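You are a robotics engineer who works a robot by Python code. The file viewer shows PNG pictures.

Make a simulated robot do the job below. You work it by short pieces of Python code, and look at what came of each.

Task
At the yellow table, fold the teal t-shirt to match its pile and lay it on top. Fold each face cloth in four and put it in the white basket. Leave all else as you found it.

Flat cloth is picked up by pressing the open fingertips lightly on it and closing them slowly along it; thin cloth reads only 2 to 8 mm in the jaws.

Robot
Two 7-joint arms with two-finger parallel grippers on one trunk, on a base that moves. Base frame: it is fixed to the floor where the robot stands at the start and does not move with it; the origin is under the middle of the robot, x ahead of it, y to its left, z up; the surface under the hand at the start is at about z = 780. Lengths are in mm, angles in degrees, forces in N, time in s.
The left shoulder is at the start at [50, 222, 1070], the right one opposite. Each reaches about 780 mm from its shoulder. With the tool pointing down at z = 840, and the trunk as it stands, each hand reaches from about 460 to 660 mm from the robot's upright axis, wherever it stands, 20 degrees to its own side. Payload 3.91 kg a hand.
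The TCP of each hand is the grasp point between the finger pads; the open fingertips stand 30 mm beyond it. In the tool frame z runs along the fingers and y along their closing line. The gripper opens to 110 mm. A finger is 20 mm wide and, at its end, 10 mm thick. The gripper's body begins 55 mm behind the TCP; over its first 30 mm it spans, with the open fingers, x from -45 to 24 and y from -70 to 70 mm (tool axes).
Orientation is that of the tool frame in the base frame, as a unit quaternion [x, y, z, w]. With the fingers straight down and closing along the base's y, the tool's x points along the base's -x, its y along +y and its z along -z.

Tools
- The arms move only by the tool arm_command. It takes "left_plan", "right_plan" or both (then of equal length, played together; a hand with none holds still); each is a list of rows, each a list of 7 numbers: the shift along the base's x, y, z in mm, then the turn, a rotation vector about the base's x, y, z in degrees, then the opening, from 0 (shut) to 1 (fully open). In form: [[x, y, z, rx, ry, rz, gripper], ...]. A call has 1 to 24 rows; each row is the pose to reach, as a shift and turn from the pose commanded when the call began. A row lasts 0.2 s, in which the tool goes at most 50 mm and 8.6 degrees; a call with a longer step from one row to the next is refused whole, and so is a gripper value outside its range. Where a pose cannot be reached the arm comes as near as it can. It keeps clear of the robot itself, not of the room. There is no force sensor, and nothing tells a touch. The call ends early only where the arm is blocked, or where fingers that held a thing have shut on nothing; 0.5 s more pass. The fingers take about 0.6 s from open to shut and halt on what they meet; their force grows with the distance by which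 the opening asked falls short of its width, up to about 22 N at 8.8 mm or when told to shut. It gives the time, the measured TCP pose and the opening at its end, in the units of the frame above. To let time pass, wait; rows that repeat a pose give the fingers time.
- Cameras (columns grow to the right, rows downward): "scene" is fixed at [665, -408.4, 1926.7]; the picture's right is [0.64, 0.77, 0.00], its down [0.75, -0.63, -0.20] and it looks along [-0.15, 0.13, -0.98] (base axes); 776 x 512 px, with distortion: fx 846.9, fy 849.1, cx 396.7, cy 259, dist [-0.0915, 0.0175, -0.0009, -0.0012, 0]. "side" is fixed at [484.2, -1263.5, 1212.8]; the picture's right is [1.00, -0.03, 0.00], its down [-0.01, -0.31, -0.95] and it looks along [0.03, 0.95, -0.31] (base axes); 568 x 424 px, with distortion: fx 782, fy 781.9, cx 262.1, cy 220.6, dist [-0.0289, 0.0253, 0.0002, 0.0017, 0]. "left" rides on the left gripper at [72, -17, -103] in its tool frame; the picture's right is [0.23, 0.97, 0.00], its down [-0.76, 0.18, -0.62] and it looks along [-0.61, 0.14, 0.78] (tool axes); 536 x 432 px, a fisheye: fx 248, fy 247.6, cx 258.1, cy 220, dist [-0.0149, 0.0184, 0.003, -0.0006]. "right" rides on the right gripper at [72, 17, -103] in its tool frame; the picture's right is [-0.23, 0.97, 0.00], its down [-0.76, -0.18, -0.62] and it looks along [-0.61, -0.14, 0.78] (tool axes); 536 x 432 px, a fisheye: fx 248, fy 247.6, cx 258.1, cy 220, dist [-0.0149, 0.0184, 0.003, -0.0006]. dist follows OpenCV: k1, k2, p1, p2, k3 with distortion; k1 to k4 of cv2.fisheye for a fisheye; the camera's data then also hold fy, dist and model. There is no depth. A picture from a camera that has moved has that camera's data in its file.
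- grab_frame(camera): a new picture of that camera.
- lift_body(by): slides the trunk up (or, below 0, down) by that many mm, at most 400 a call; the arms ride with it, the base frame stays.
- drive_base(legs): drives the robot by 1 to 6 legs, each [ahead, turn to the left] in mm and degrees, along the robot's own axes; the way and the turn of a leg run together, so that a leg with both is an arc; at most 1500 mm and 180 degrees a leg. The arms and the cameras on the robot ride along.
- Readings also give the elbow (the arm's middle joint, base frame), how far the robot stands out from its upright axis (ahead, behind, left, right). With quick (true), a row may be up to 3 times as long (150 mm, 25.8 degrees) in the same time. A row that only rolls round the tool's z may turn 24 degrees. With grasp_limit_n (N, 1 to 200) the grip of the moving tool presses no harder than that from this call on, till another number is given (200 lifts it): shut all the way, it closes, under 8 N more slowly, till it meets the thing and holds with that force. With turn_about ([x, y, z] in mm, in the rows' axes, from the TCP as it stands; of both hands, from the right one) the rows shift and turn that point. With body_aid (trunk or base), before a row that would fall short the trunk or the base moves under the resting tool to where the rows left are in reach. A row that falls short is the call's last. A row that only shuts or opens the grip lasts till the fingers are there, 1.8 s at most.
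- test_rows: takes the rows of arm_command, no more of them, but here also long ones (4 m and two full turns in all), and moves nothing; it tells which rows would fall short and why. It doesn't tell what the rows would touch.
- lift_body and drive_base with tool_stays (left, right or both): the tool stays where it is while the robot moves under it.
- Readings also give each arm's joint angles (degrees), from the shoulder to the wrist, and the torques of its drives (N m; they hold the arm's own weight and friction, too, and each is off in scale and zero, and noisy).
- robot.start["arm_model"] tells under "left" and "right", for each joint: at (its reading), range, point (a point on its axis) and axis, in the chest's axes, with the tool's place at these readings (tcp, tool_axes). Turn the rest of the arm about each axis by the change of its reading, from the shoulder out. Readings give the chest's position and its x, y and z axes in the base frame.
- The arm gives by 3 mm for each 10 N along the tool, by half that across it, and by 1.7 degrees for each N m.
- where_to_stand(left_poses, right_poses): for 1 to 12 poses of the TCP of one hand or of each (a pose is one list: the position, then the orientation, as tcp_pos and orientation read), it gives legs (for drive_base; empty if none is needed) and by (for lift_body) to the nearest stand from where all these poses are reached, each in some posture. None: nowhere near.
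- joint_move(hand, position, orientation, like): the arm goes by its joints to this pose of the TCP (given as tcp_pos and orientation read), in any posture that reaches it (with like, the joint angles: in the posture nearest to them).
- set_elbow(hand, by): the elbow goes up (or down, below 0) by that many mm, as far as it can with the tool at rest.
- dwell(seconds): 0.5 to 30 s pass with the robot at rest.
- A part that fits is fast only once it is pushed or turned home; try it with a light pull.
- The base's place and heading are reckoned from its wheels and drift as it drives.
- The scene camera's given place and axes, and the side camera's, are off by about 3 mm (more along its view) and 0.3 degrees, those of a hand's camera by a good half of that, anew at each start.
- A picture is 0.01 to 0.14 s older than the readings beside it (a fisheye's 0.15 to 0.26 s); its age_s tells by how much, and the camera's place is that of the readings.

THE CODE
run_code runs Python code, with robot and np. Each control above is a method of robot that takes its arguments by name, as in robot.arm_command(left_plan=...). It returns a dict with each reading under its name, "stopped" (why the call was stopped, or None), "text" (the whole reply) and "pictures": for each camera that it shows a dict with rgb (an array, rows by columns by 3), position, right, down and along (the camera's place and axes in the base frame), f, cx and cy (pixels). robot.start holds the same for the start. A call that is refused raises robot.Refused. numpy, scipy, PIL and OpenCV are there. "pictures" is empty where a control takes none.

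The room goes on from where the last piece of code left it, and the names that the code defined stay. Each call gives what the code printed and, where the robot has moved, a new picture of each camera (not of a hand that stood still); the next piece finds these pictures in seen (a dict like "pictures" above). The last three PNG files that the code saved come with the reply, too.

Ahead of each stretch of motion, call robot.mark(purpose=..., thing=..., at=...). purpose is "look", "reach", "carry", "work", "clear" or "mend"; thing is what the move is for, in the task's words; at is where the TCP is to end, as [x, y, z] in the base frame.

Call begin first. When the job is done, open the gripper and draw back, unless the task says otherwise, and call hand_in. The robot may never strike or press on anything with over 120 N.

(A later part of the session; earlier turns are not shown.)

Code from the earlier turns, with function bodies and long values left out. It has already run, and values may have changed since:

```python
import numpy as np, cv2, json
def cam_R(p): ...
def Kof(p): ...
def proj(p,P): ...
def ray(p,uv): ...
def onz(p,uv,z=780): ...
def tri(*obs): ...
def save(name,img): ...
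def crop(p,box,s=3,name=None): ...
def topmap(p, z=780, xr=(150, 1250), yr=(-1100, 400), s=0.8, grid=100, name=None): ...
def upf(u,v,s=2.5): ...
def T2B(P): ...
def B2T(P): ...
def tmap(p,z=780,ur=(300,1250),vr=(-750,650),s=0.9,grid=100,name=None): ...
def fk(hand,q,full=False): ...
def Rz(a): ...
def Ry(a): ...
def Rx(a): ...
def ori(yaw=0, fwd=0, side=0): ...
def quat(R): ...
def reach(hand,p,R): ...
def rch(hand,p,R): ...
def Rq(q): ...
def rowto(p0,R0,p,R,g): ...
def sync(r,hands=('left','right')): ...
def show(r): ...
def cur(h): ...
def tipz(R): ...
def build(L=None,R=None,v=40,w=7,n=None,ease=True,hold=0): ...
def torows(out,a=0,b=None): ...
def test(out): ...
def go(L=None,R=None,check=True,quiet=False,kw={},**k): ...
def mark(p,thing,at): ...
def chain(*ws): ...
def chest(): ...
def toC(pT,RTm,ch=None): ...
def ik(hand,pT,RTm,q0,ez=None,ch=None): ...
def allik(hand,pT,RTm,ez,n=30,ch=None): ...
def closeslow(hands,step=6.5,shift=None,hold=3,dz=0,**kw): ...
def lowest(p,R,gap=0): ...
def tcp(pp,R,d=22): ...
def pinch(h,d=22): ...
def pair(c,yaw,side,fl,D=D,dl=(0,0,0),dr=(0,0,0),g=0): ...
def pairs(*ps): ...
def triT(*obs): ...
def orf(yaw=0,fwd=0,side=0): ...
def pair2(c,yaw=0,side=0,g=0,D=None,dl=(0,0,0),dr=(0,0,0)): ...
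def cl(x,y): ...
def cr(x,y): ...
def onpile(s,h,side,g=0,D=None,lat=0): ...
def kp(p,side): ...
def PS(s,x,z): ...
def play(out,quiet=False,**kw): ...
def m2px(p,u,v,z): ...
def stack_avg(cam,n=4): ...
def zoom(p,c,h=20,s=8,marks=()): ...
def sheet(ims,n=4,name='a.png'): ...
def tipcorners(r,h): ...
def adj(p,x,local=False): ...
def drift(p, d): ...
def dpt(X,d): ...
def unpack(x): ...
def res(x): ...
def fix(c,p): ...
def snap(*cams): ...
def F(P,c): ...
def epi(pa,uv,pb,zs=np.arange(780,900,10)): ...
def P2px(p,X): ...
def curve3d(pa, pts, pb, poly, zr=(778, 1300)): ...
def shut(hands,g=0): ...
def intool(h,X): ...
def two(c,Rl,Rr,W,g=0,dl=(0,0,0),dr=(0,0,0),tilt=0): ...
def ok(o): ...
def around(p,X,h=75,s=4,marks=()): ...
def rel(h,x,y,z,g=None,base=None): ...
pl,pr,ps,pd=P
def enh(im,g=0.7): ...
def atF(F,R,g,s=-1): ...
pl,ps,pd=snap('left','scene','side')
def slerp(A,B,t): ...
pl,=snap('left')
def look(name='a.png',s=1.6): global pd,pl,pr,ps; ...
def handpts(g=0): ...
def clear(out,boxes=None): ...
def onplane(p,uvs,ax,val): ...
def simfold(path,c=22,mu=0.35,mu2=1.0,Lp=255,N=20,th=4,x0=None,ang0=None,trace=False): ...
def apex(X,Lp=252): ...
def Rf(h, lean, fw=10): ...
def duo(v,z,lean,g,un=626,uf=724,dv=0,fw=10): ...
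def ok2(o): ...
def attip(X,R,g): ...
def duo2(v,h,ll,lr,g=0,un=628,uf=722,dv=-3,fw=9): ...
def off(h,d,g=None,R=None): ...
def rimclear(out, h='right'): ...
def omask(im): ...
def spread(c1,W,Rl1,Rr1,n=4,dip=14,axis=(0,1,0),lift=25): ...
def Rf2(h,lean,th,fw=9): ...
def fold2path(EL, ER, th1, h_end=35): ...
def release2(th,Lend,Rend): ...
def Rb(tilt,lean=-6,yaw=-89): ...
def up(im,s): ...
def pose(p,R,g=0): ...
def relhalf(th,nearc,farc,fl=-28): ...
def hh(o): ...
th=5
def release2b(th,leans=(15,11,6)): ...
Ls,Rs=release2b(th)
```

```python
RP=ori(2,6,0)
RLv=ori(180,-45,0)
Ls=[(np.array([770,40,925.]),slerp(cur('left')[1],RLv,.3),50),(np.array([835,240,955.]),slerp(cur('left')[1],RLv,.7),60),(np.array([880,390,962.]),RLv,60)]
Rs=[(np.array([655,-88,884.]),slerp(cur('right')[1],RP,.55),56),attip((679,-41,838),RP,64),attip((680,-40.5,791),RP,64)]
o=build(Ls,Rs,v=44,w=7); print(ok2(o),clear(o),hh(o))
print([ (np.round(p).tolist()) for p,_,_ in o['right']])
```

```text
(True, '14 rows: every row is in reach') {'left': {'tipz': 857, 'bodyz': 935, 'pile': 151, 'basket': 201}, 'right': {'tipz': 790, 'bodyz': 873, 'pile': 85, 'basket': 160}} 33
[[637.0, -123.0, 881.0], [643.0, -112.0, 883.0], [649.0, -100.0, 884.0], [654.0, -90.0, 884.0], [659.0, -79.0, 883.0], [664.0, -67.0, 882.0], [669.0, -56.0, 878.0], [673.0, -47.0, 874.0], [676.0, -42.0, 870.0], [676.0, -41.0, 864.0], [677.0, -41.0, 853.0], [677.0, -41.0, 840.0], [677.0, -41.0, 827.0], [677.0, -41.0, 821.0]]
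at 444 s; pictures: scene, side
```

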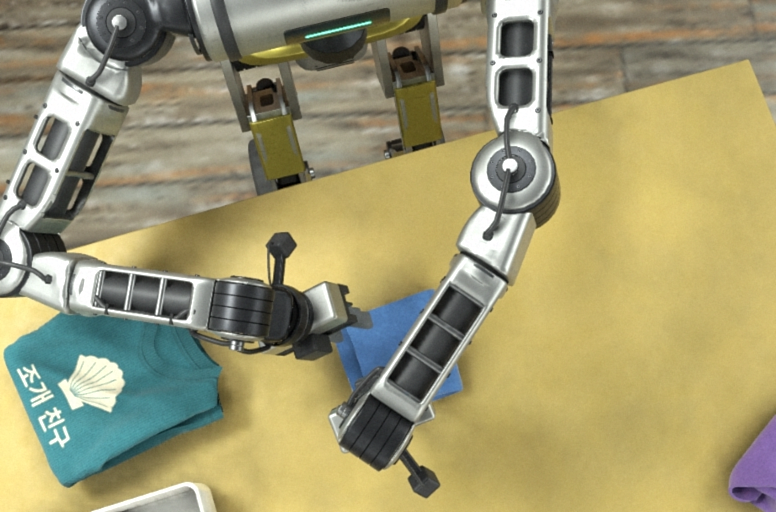

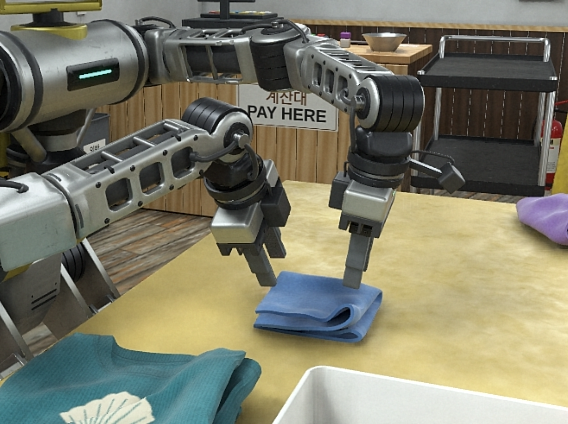

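```python
Rs=[(np.array([655,-90,884.]),slerp(cur('right')[1],RP,.55),56),attip((679,-46,838),RP,64),attip((680,-46,791),RP,64)]
mark('reach','blue face cloth',tuple(Rs[-1][0]))
go(Ls,Rs,v=40,w=7)
look()
sheet([zoom(pd,(320,290),84,5),zoom(pr,(260,170),105,4),up(pl['rgb'],1.8)],2,'b.png')
```

```text
15 rows: every row is in reach
t=448.0 stopped=None
left: T[879.4 390.6 962.5] err[-0.6  0.6  0.5] z[ 0.71  0.   -0.71] y[ 0. -1. -0.] gap 59.7 q[105.6, 59.9, -109.3, 70.2, -92.0, 43.4, 15.8] elb[ 459.  424. 1107.] tq[12.72, -3.12, 6.85, -0.62, -0.26, -0.35, -0.11]
right: T[677.  -46.2 823.4] err[ 0.1 -0.   2.6] z[ 0.11  0.01 -0.99] y[-0.04  1.    0.01] gap 64.1 q[75.3, 12.8, -82.5, 90.0, 70.0, -91.8, 71.2] elb[ 558. -319.  997.] tq[11.26, -0.64, 4.27, 0.81, -0.03, 0.08, -0.06]
base T[234.7 -39.9] hd -2.2 chest z 1068.9
at 448 s; pictures: scene, right, left, side, b.png
```

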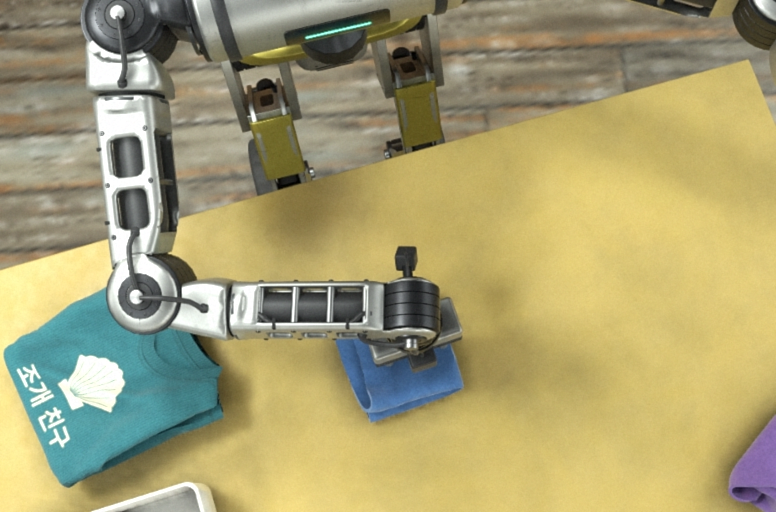

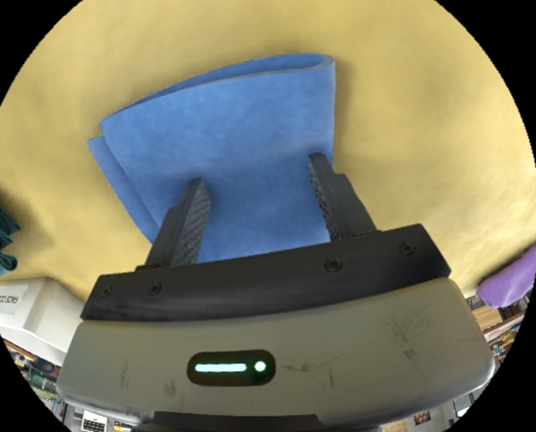

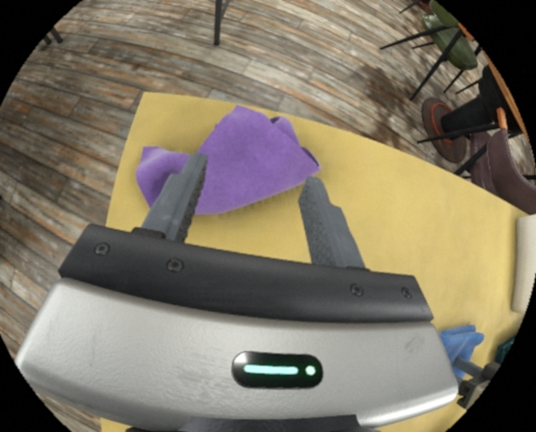

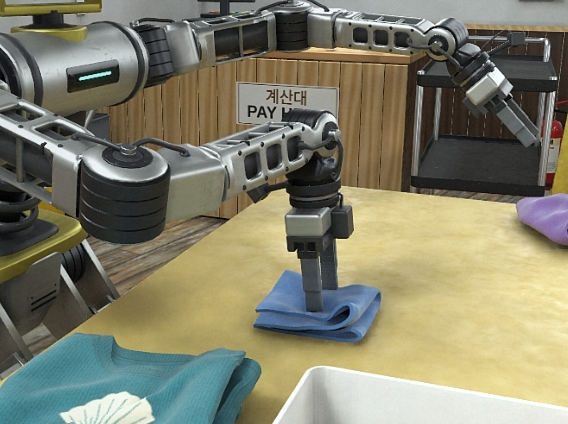

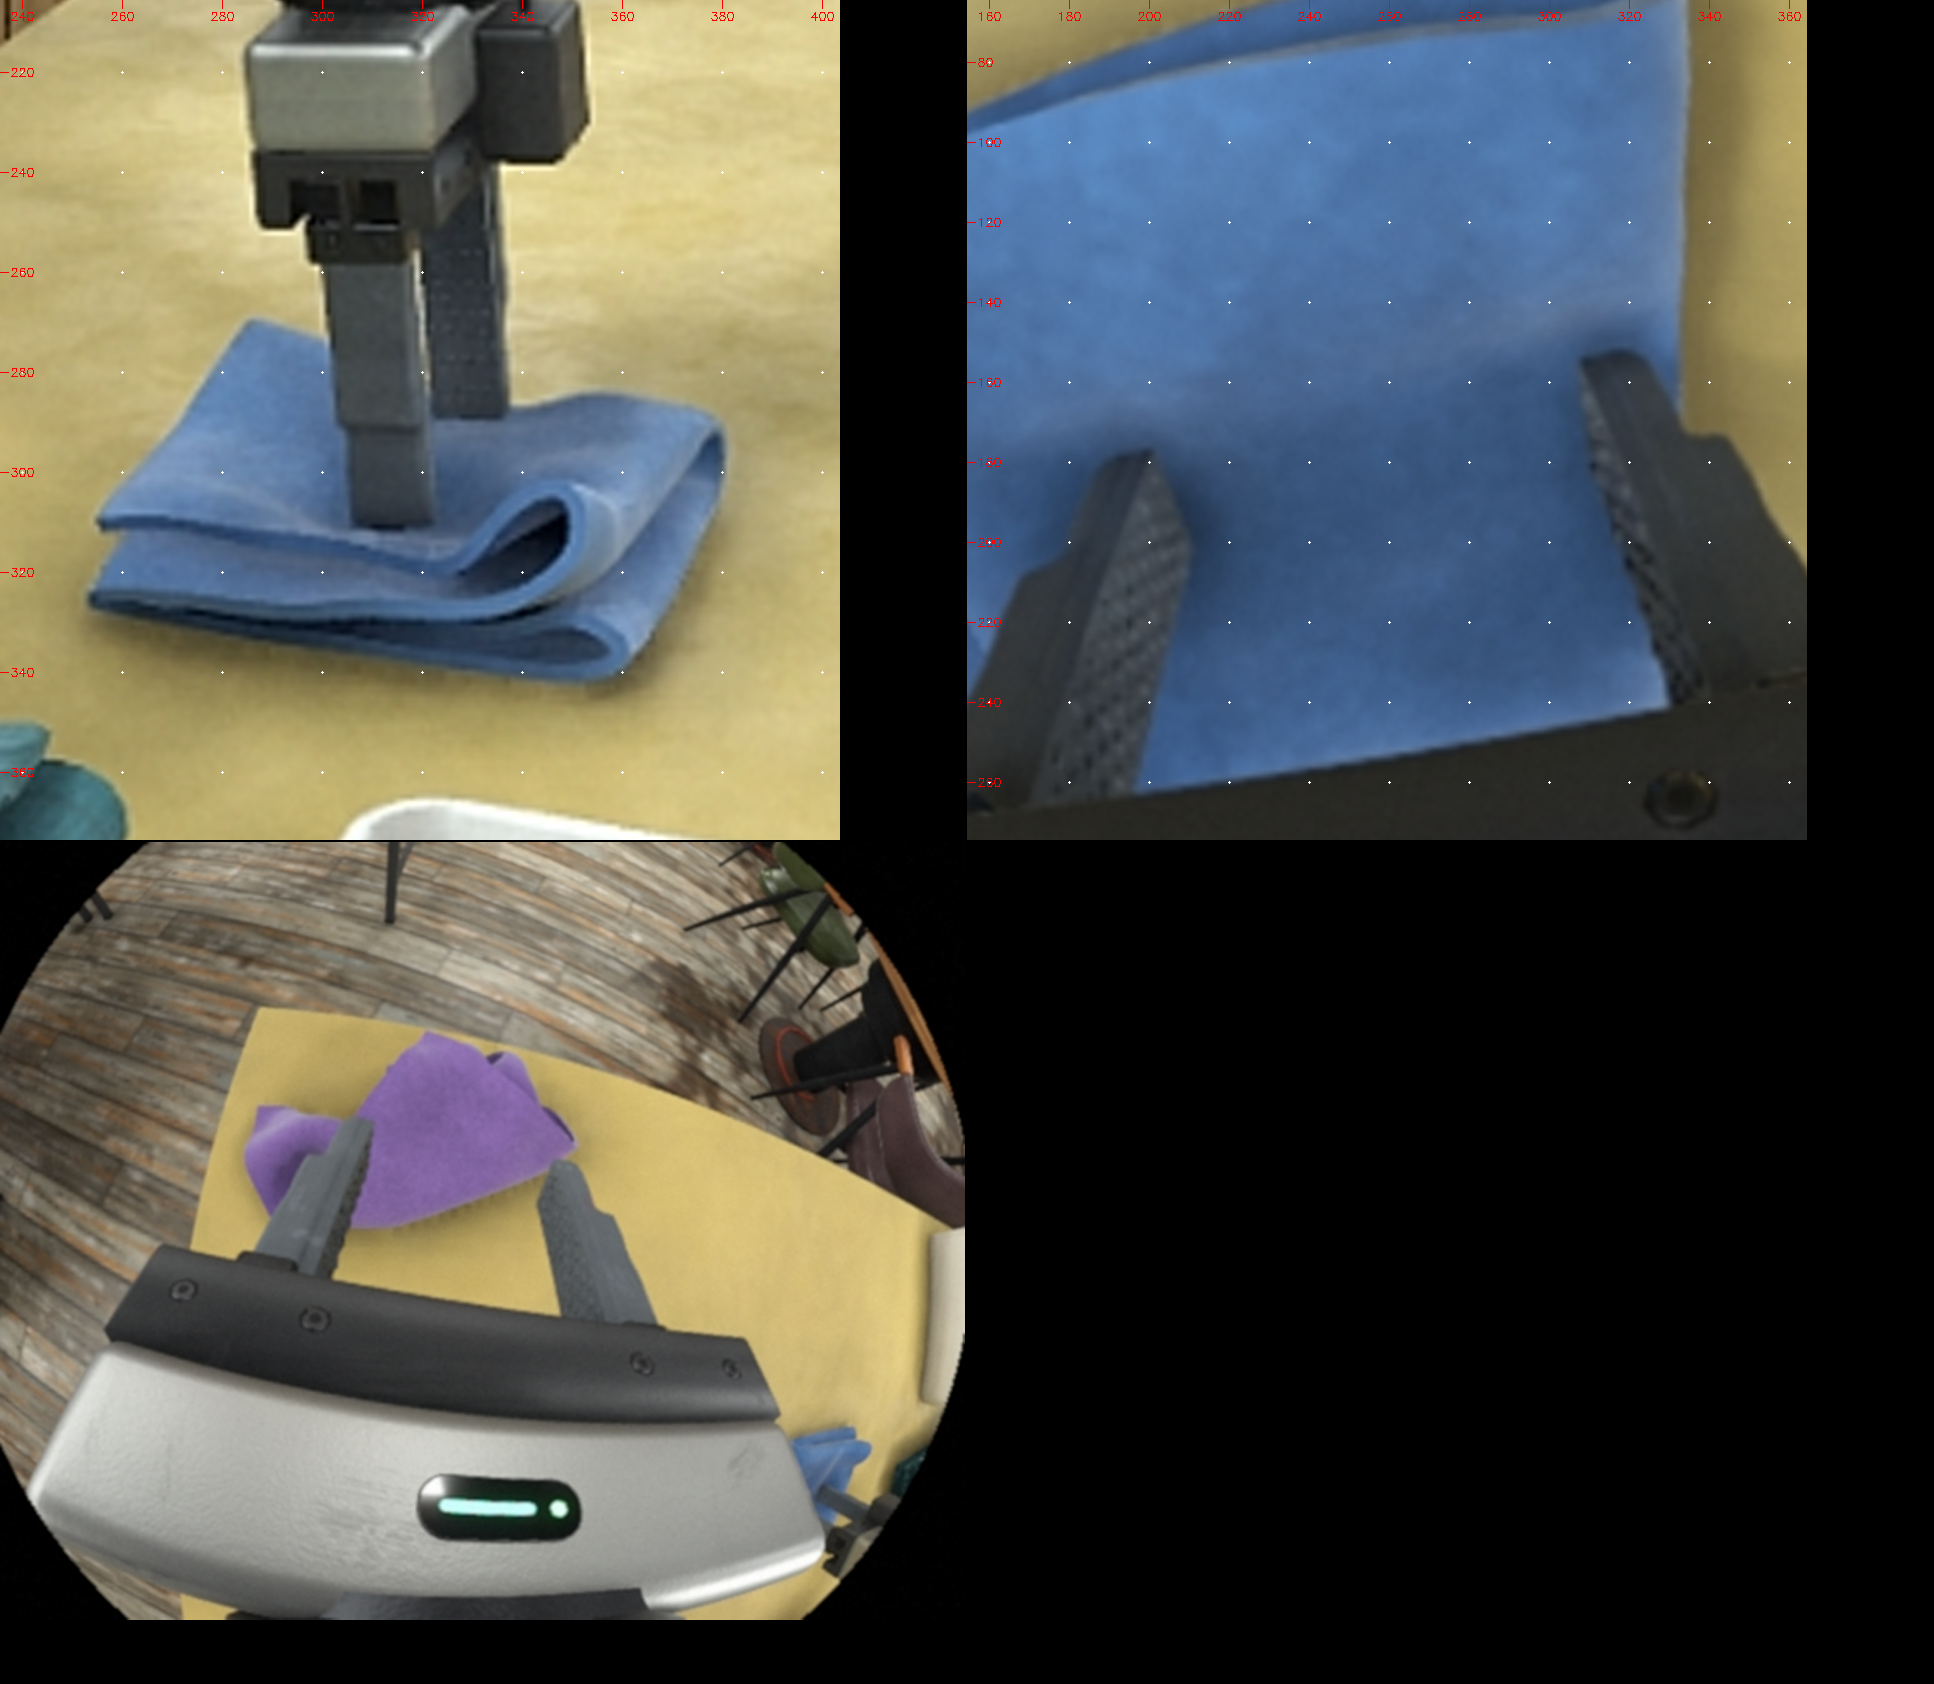

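```python
PU1=pl
closeslow(['right'],hold=0)
look()
sheet([zoom(pd,(320,290),84,5),zoom(pr,(260,170),105,4),zoom(PU1,(225,160),105,4),zoom(ps,(410,370),70,6)],2,'b.png')
```

```text
t=451.7 stopped=None
left: T[879.3 390.3 962.4] err[-0.7  0.3  0.4] z[ 0.71  0.   -0.71] y[ 0. -1. -0.] gap 59.7 q[105.6, 59.9, -109.3, 70.3, -92.1, 43.5, 15.9] elb[ 459.  424. 1107.] tq[13.58, -3.51, 6.76, -0.89, -0.17, -0.29, -0.14]
right: T[677.1 -46.4 825.3] err[ 0.3 -0.3  4.5] z[ 0.11  0.01 -0.99] y[-0.04  1.    0.  ] gap 18.0 q[75.4, 12.9, -82.4, 90.3, 69.8, -92.0, 71.3] elb[ 558. -319.  997.] tq[9.5, -0.04, 2.73, 0.95, 0.3, 0.05, -0.01]
base T[234.7 -39.9] hd -2.2 chest z 1068.9
at 452 s; pictures: scene, right, side, b.png
```

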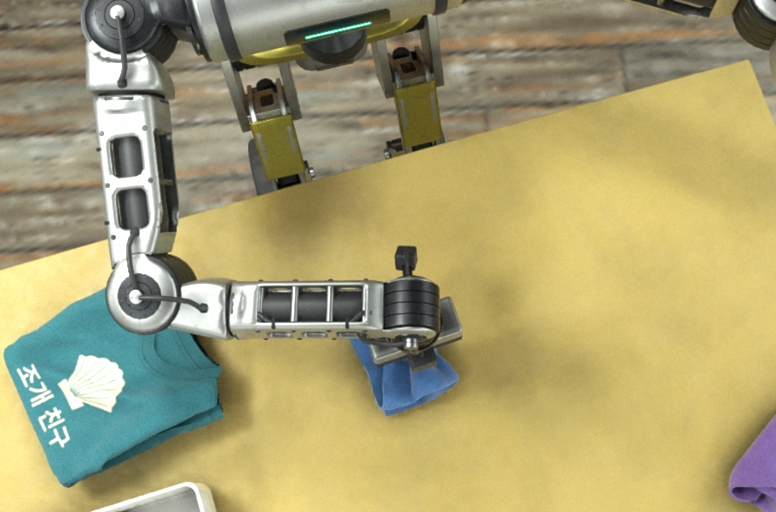

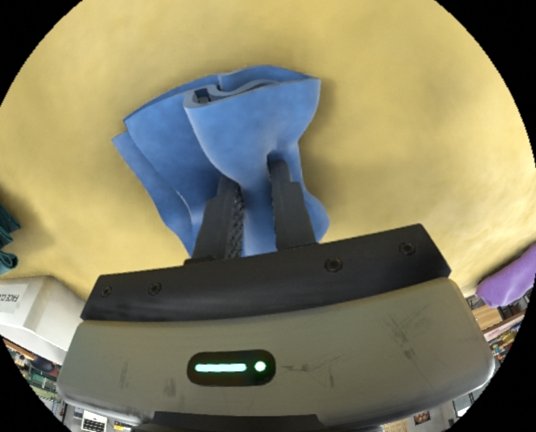

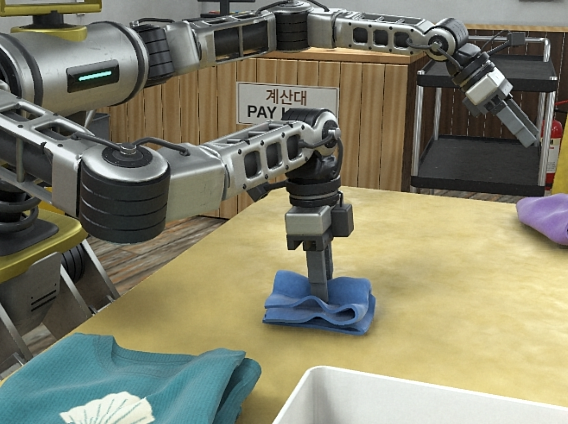

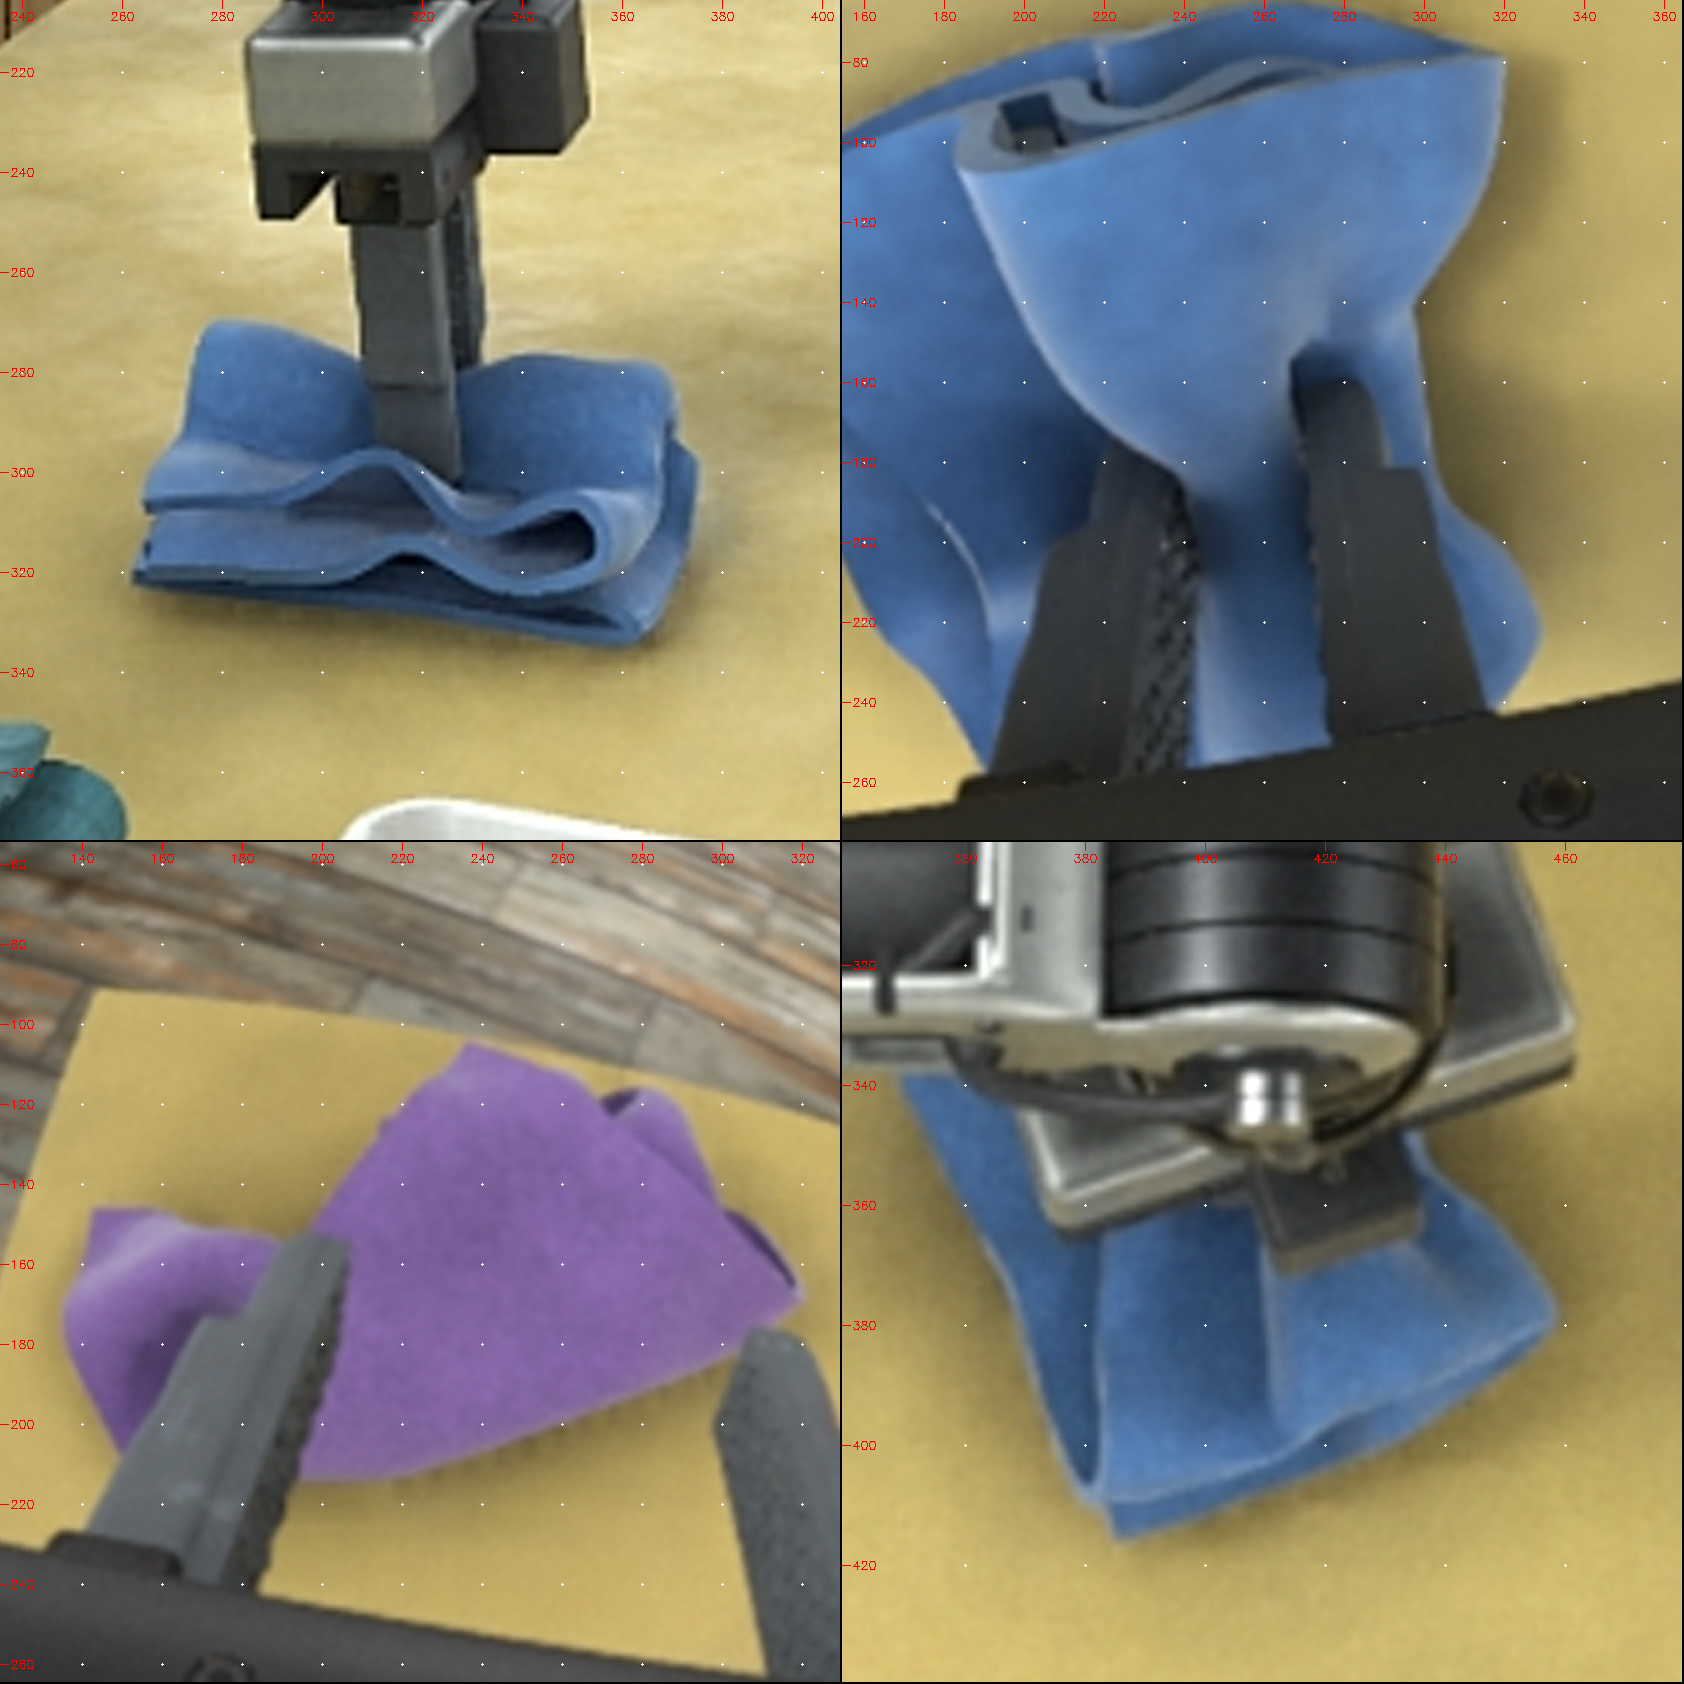

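```python
mark('carry','blue face cloth',tuple(cur('right')[0]+[0,-25,110]))
go(None,[off('right',(0,-4,35)),off('right',(0,-25,110))],v=22,w=5)
look()
sheet([zoom(pd,(315,250),84,5),zoom(pr,(240,150),105,4)],2,'b.png')
```

```text
7 rows: every row is in reach
t=453.5 stopped=None
left: T[879.5 390.3 962. ] err[-0.5  0.3  0. ] z[ 0.71  0.   -0.71] y[ 0. -1. -0.] gap 59.7 q[105.6, 59.9, -109.3, 70.3, -92.1, 43.5, 15.9] elb[ 459.  424. 1107.] tq[14.21, -3.78, 7.01, -0.81, -0.11, -0.32, -0.18]
right: T[676.4 -71.6 931.5] err[-0.5 -0.5  0.7] z[ 0.1   0.   -0.99] y[-0.03  1.   -0.  ] gap 17.1 q[86.8, 16.4, -76.5, 93.6, 81.9, -101.0, 71.4] elb[ 562. -338. 1058.] tq[13.64, -0.23, 6.08, 0.23, -0.04, 0.02, -0.07]
base T[234.7 -39.9] hd -2.2 chest z 1069.3
at 454 s; pictures: scene, right, side, b.png
```

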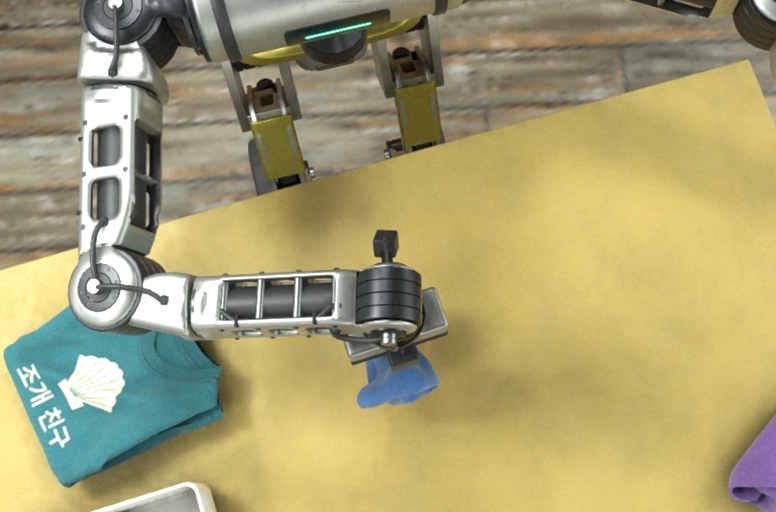

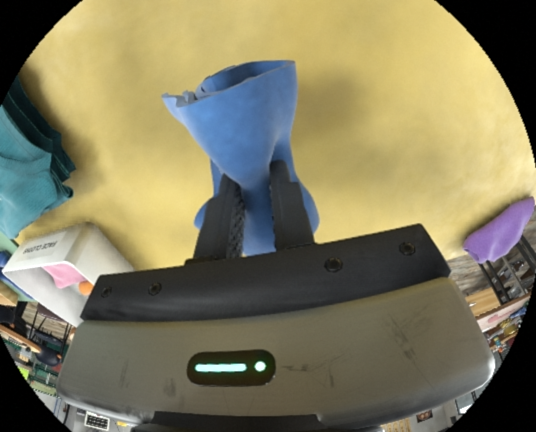

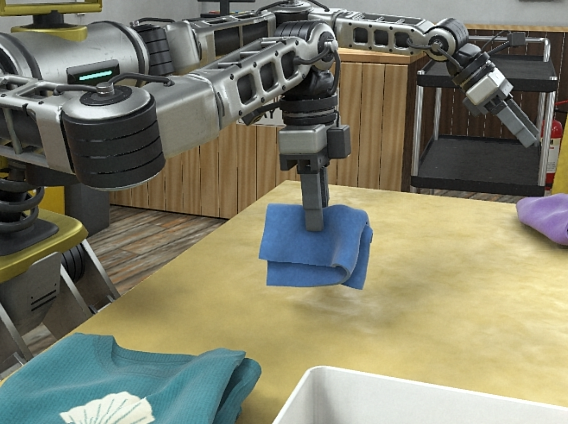

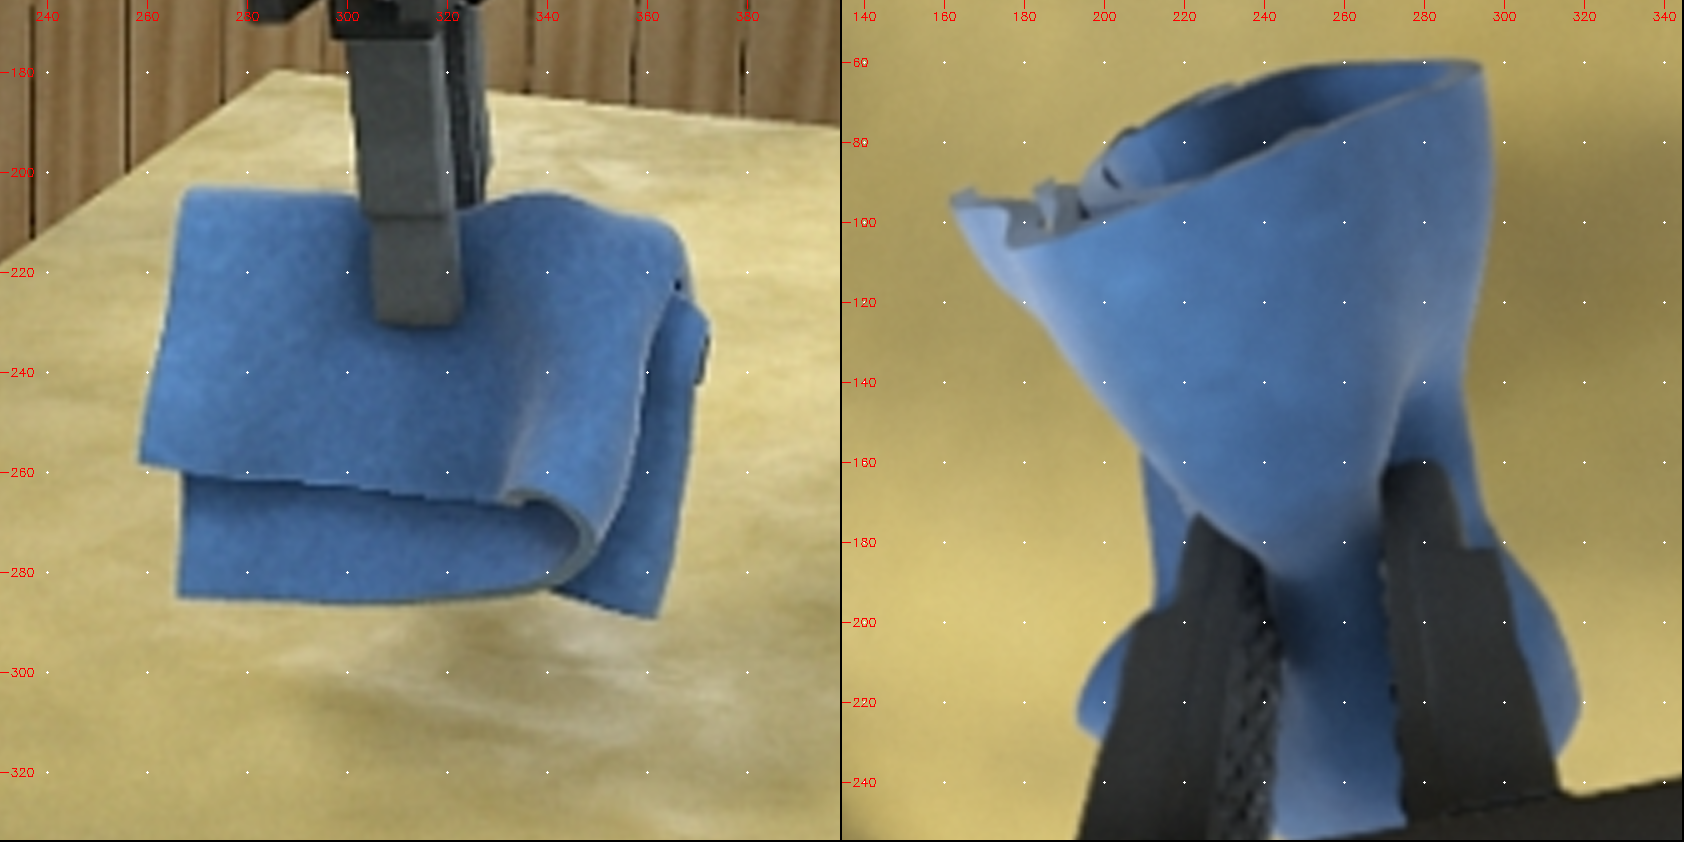

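```python
for nm,a,b in [('top near',(259,257),(161,94)),('apex near',(268,203),(178,106)),('2nd near a',(266,285),(187,90)),('2nd near b',(266,285),(207,77)),('2nd near c',(266,285),(230,66)),('2nd near d',(266,285),(200,88))]:
    X,e=triT((pd,a),(pr,b)); print(nm,X,e,intool('right',X).round())
X,e=triT((pd,(362,289)),(ps,(400,404))); print('far low',X,e,intool('right',X).round())
X,e=triT((pd,(346,272)),(ps,(360,406))); print('far top loop',X,e,intool('right',X).round())
X,e=triT((pd,(372,230)),(ps,(438,385))); print('far closed',X,e,intool('right',X).round())
print(onplane(pr,[(294,61)],0,612), intool('right',onplane(pr,[(294,61)],0,612)[0]))
sheet([zoom(pr,(225,90),70,6),zoom(ps,(400,385),52,8),zoom(pl,(470,330),42,10),zoom(pr,(55,265),60,7)],2,'b.png')
```

```text
top near [ 619.3 -121.8  870.4] [[0.6, -0.0], [-0.7, -0.9]] [[ 65. -49.  54.]]
apex near [617.5 -91.  931. ] [[-0.4, -0.0], [0.6, 0.7]] [[ 60. -18.  -6.]]
2nd near a [ 627.9 -116.2  832.4] [[1.6, -0.1], [-1.6, -1.9]] [[ 60. -43.  93.]]
2nd near b [622.4 -99.6 825.1] [[2.3, -0.2], [-2.2, -2.7]] [[ 66. -27.  99.]]
2nd near c [617.3 -81.2 817.4] [[3.7, -0.3], [-3.5, -4.5]] [[ 71.  -8. 107.]]
2nd near d [ 627.4 -107.3  829.2] [[3.8, -0.3], [-3.7, -4.4]] [[ 61. -34.  96.]]
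far low [742.2 -86.4 833.3] [[1.0, 0.0], [-0.5, -0.8]] [[-54. -18. 104.]]
far top loop [ 732.9 -134.8  872.5] [[0.1, -0.0], [-0.0, -0.0]] [[-47. -66.  64.]]
far closed [737.2 -36.2 893.8] [[-0.7, -0.1], [0.4, 0.7]] [[-57.  33.  43.]]
[[612.         -40.64223955 913.16815485]] [[65.3 32.7 10.9]]
at 454 s; pictures: b.png
```

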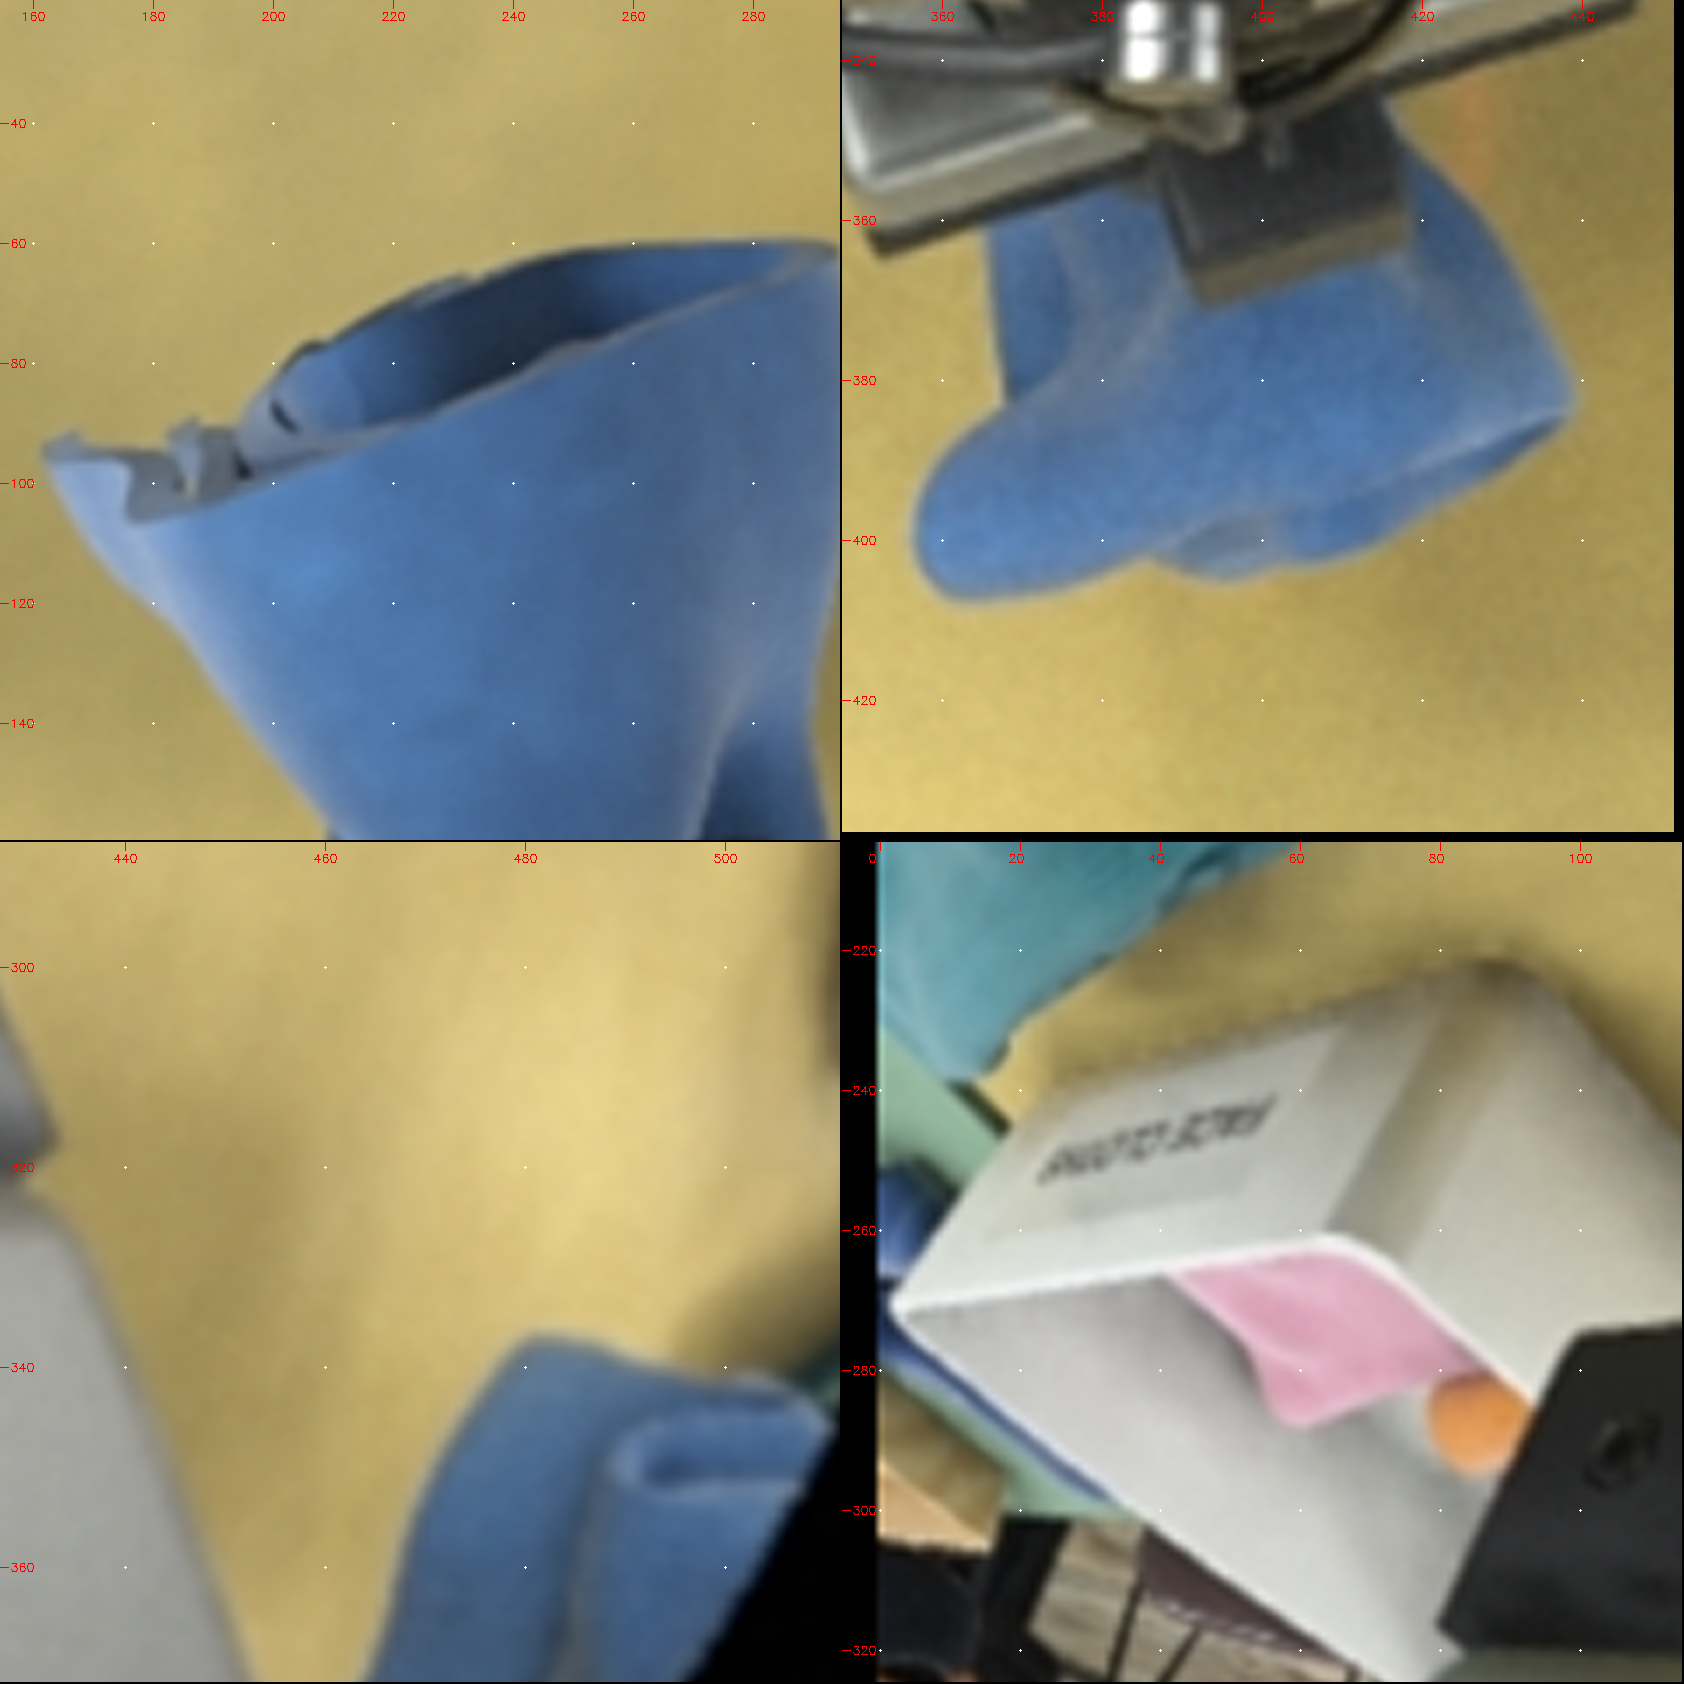

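```python
B0=Rb(14,-6,-89); R_=cur('right')[1]
Rs=[attip((725,-210,965),slerp(R_,B0,.35),0),attip((800,-410,975),slerp(R_,B0,.8),0),attip((840,-528,955),B0,0),attip((838,-532,905),B0,0)]
Rs=[(p,R,0) for p,R,_ in Rs]
o=build(None,Rs,v=40,w=6); print(ok2(o),clear(o),rimclear(o))
nxt=[attip((845,-532,878),Rb(16,-6,-89),0),attip((872,-532,858),Rb(24,-6,-89),0),attip((903,-532,836),Rb(35,-6,-89),0)]
o=build(None,Rs+nxt,v=45,w=7); print(len(o['right']),rimclear(o)); 
o2={'right':o['right'][-8:]}; print(rimclear(o2))
print(ok2({'right':o['right'][:24]}))
```

```text
(True, '18 rows: every row is in reach') {'right': {'tipz': 902, 'bodyz': 968, 'pile': 99, 'basket': 30}} 58
22 10
10
(True, '22 rows: every row is in reach')
at 454 s; pictures: scene, side
```

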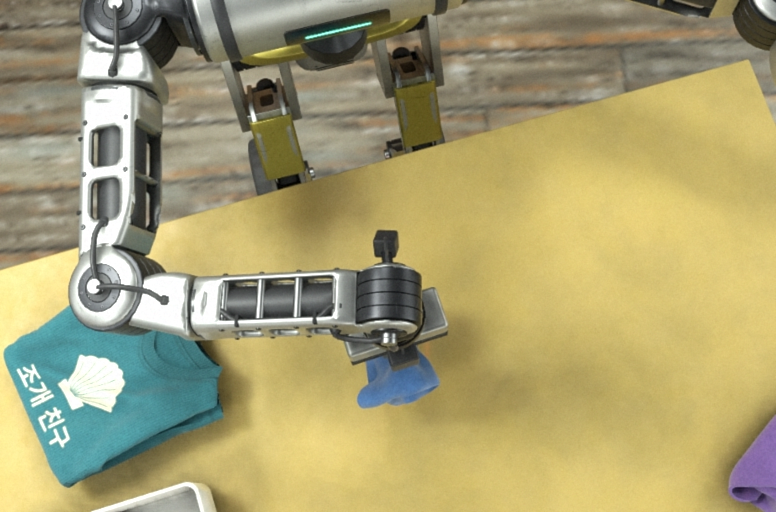

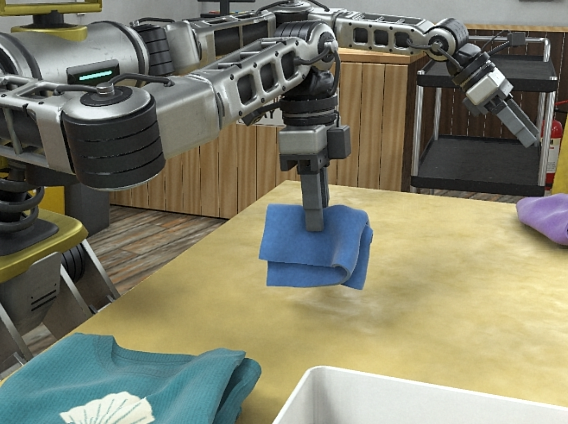

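```python
Rs=[attip((725,-210,965),slerp(R_,B0,.35),0),attip((803,-410,975),slerp(R_,B0,.8),0),attip((844,-528,955),Rb(15,-6,-89),0),attip((842,-532,900),Rb(15,-6,-89),0)]
mark('carry','blue face cloth',tuple(Rs[-1][0]))
go(None,Rs,v=40,w=6)
look()
sheet([up(pr['rgb'],1.8),up(pd['rgb'],1.6)],2,'b.png')
```

```text
19 rows: every row is in reach
t=458.5 stopped=None
left: T[879.7 390.2 962.2] err[-0.3  0.2  0.2] z[ 0.71  0.   -0.71] y[ 0. -1. -0.] gap 59.7 q[105.5, 59.9, -109.6, 70.3, -92.0, 43.1, 16.0] elb[ 459.  424. 1109.] tq[13.67, -3.67, 7.06, -0.87, -0.17, -0.37, -0.14]
right: T[ 833.8 -530.   928.2] err[-0.5 -1.1 -0.6] z[ 0.26 -0.1  -0.96] y[0.97 0.04 0.25] gap 16.5 q[88.4, 41.0, -71.8, 36.1, 71.7, -83.3, 79.9] elb[ 505. -451. 1071.] tq[15.17, 0.77, 3.88, 1.41, 0.1, 0.39, 0.06]
base T[234.7 -39.9] hd -2.2 chest z 1071.1
at 459 s; pictures: scene, right, side, b.png
```

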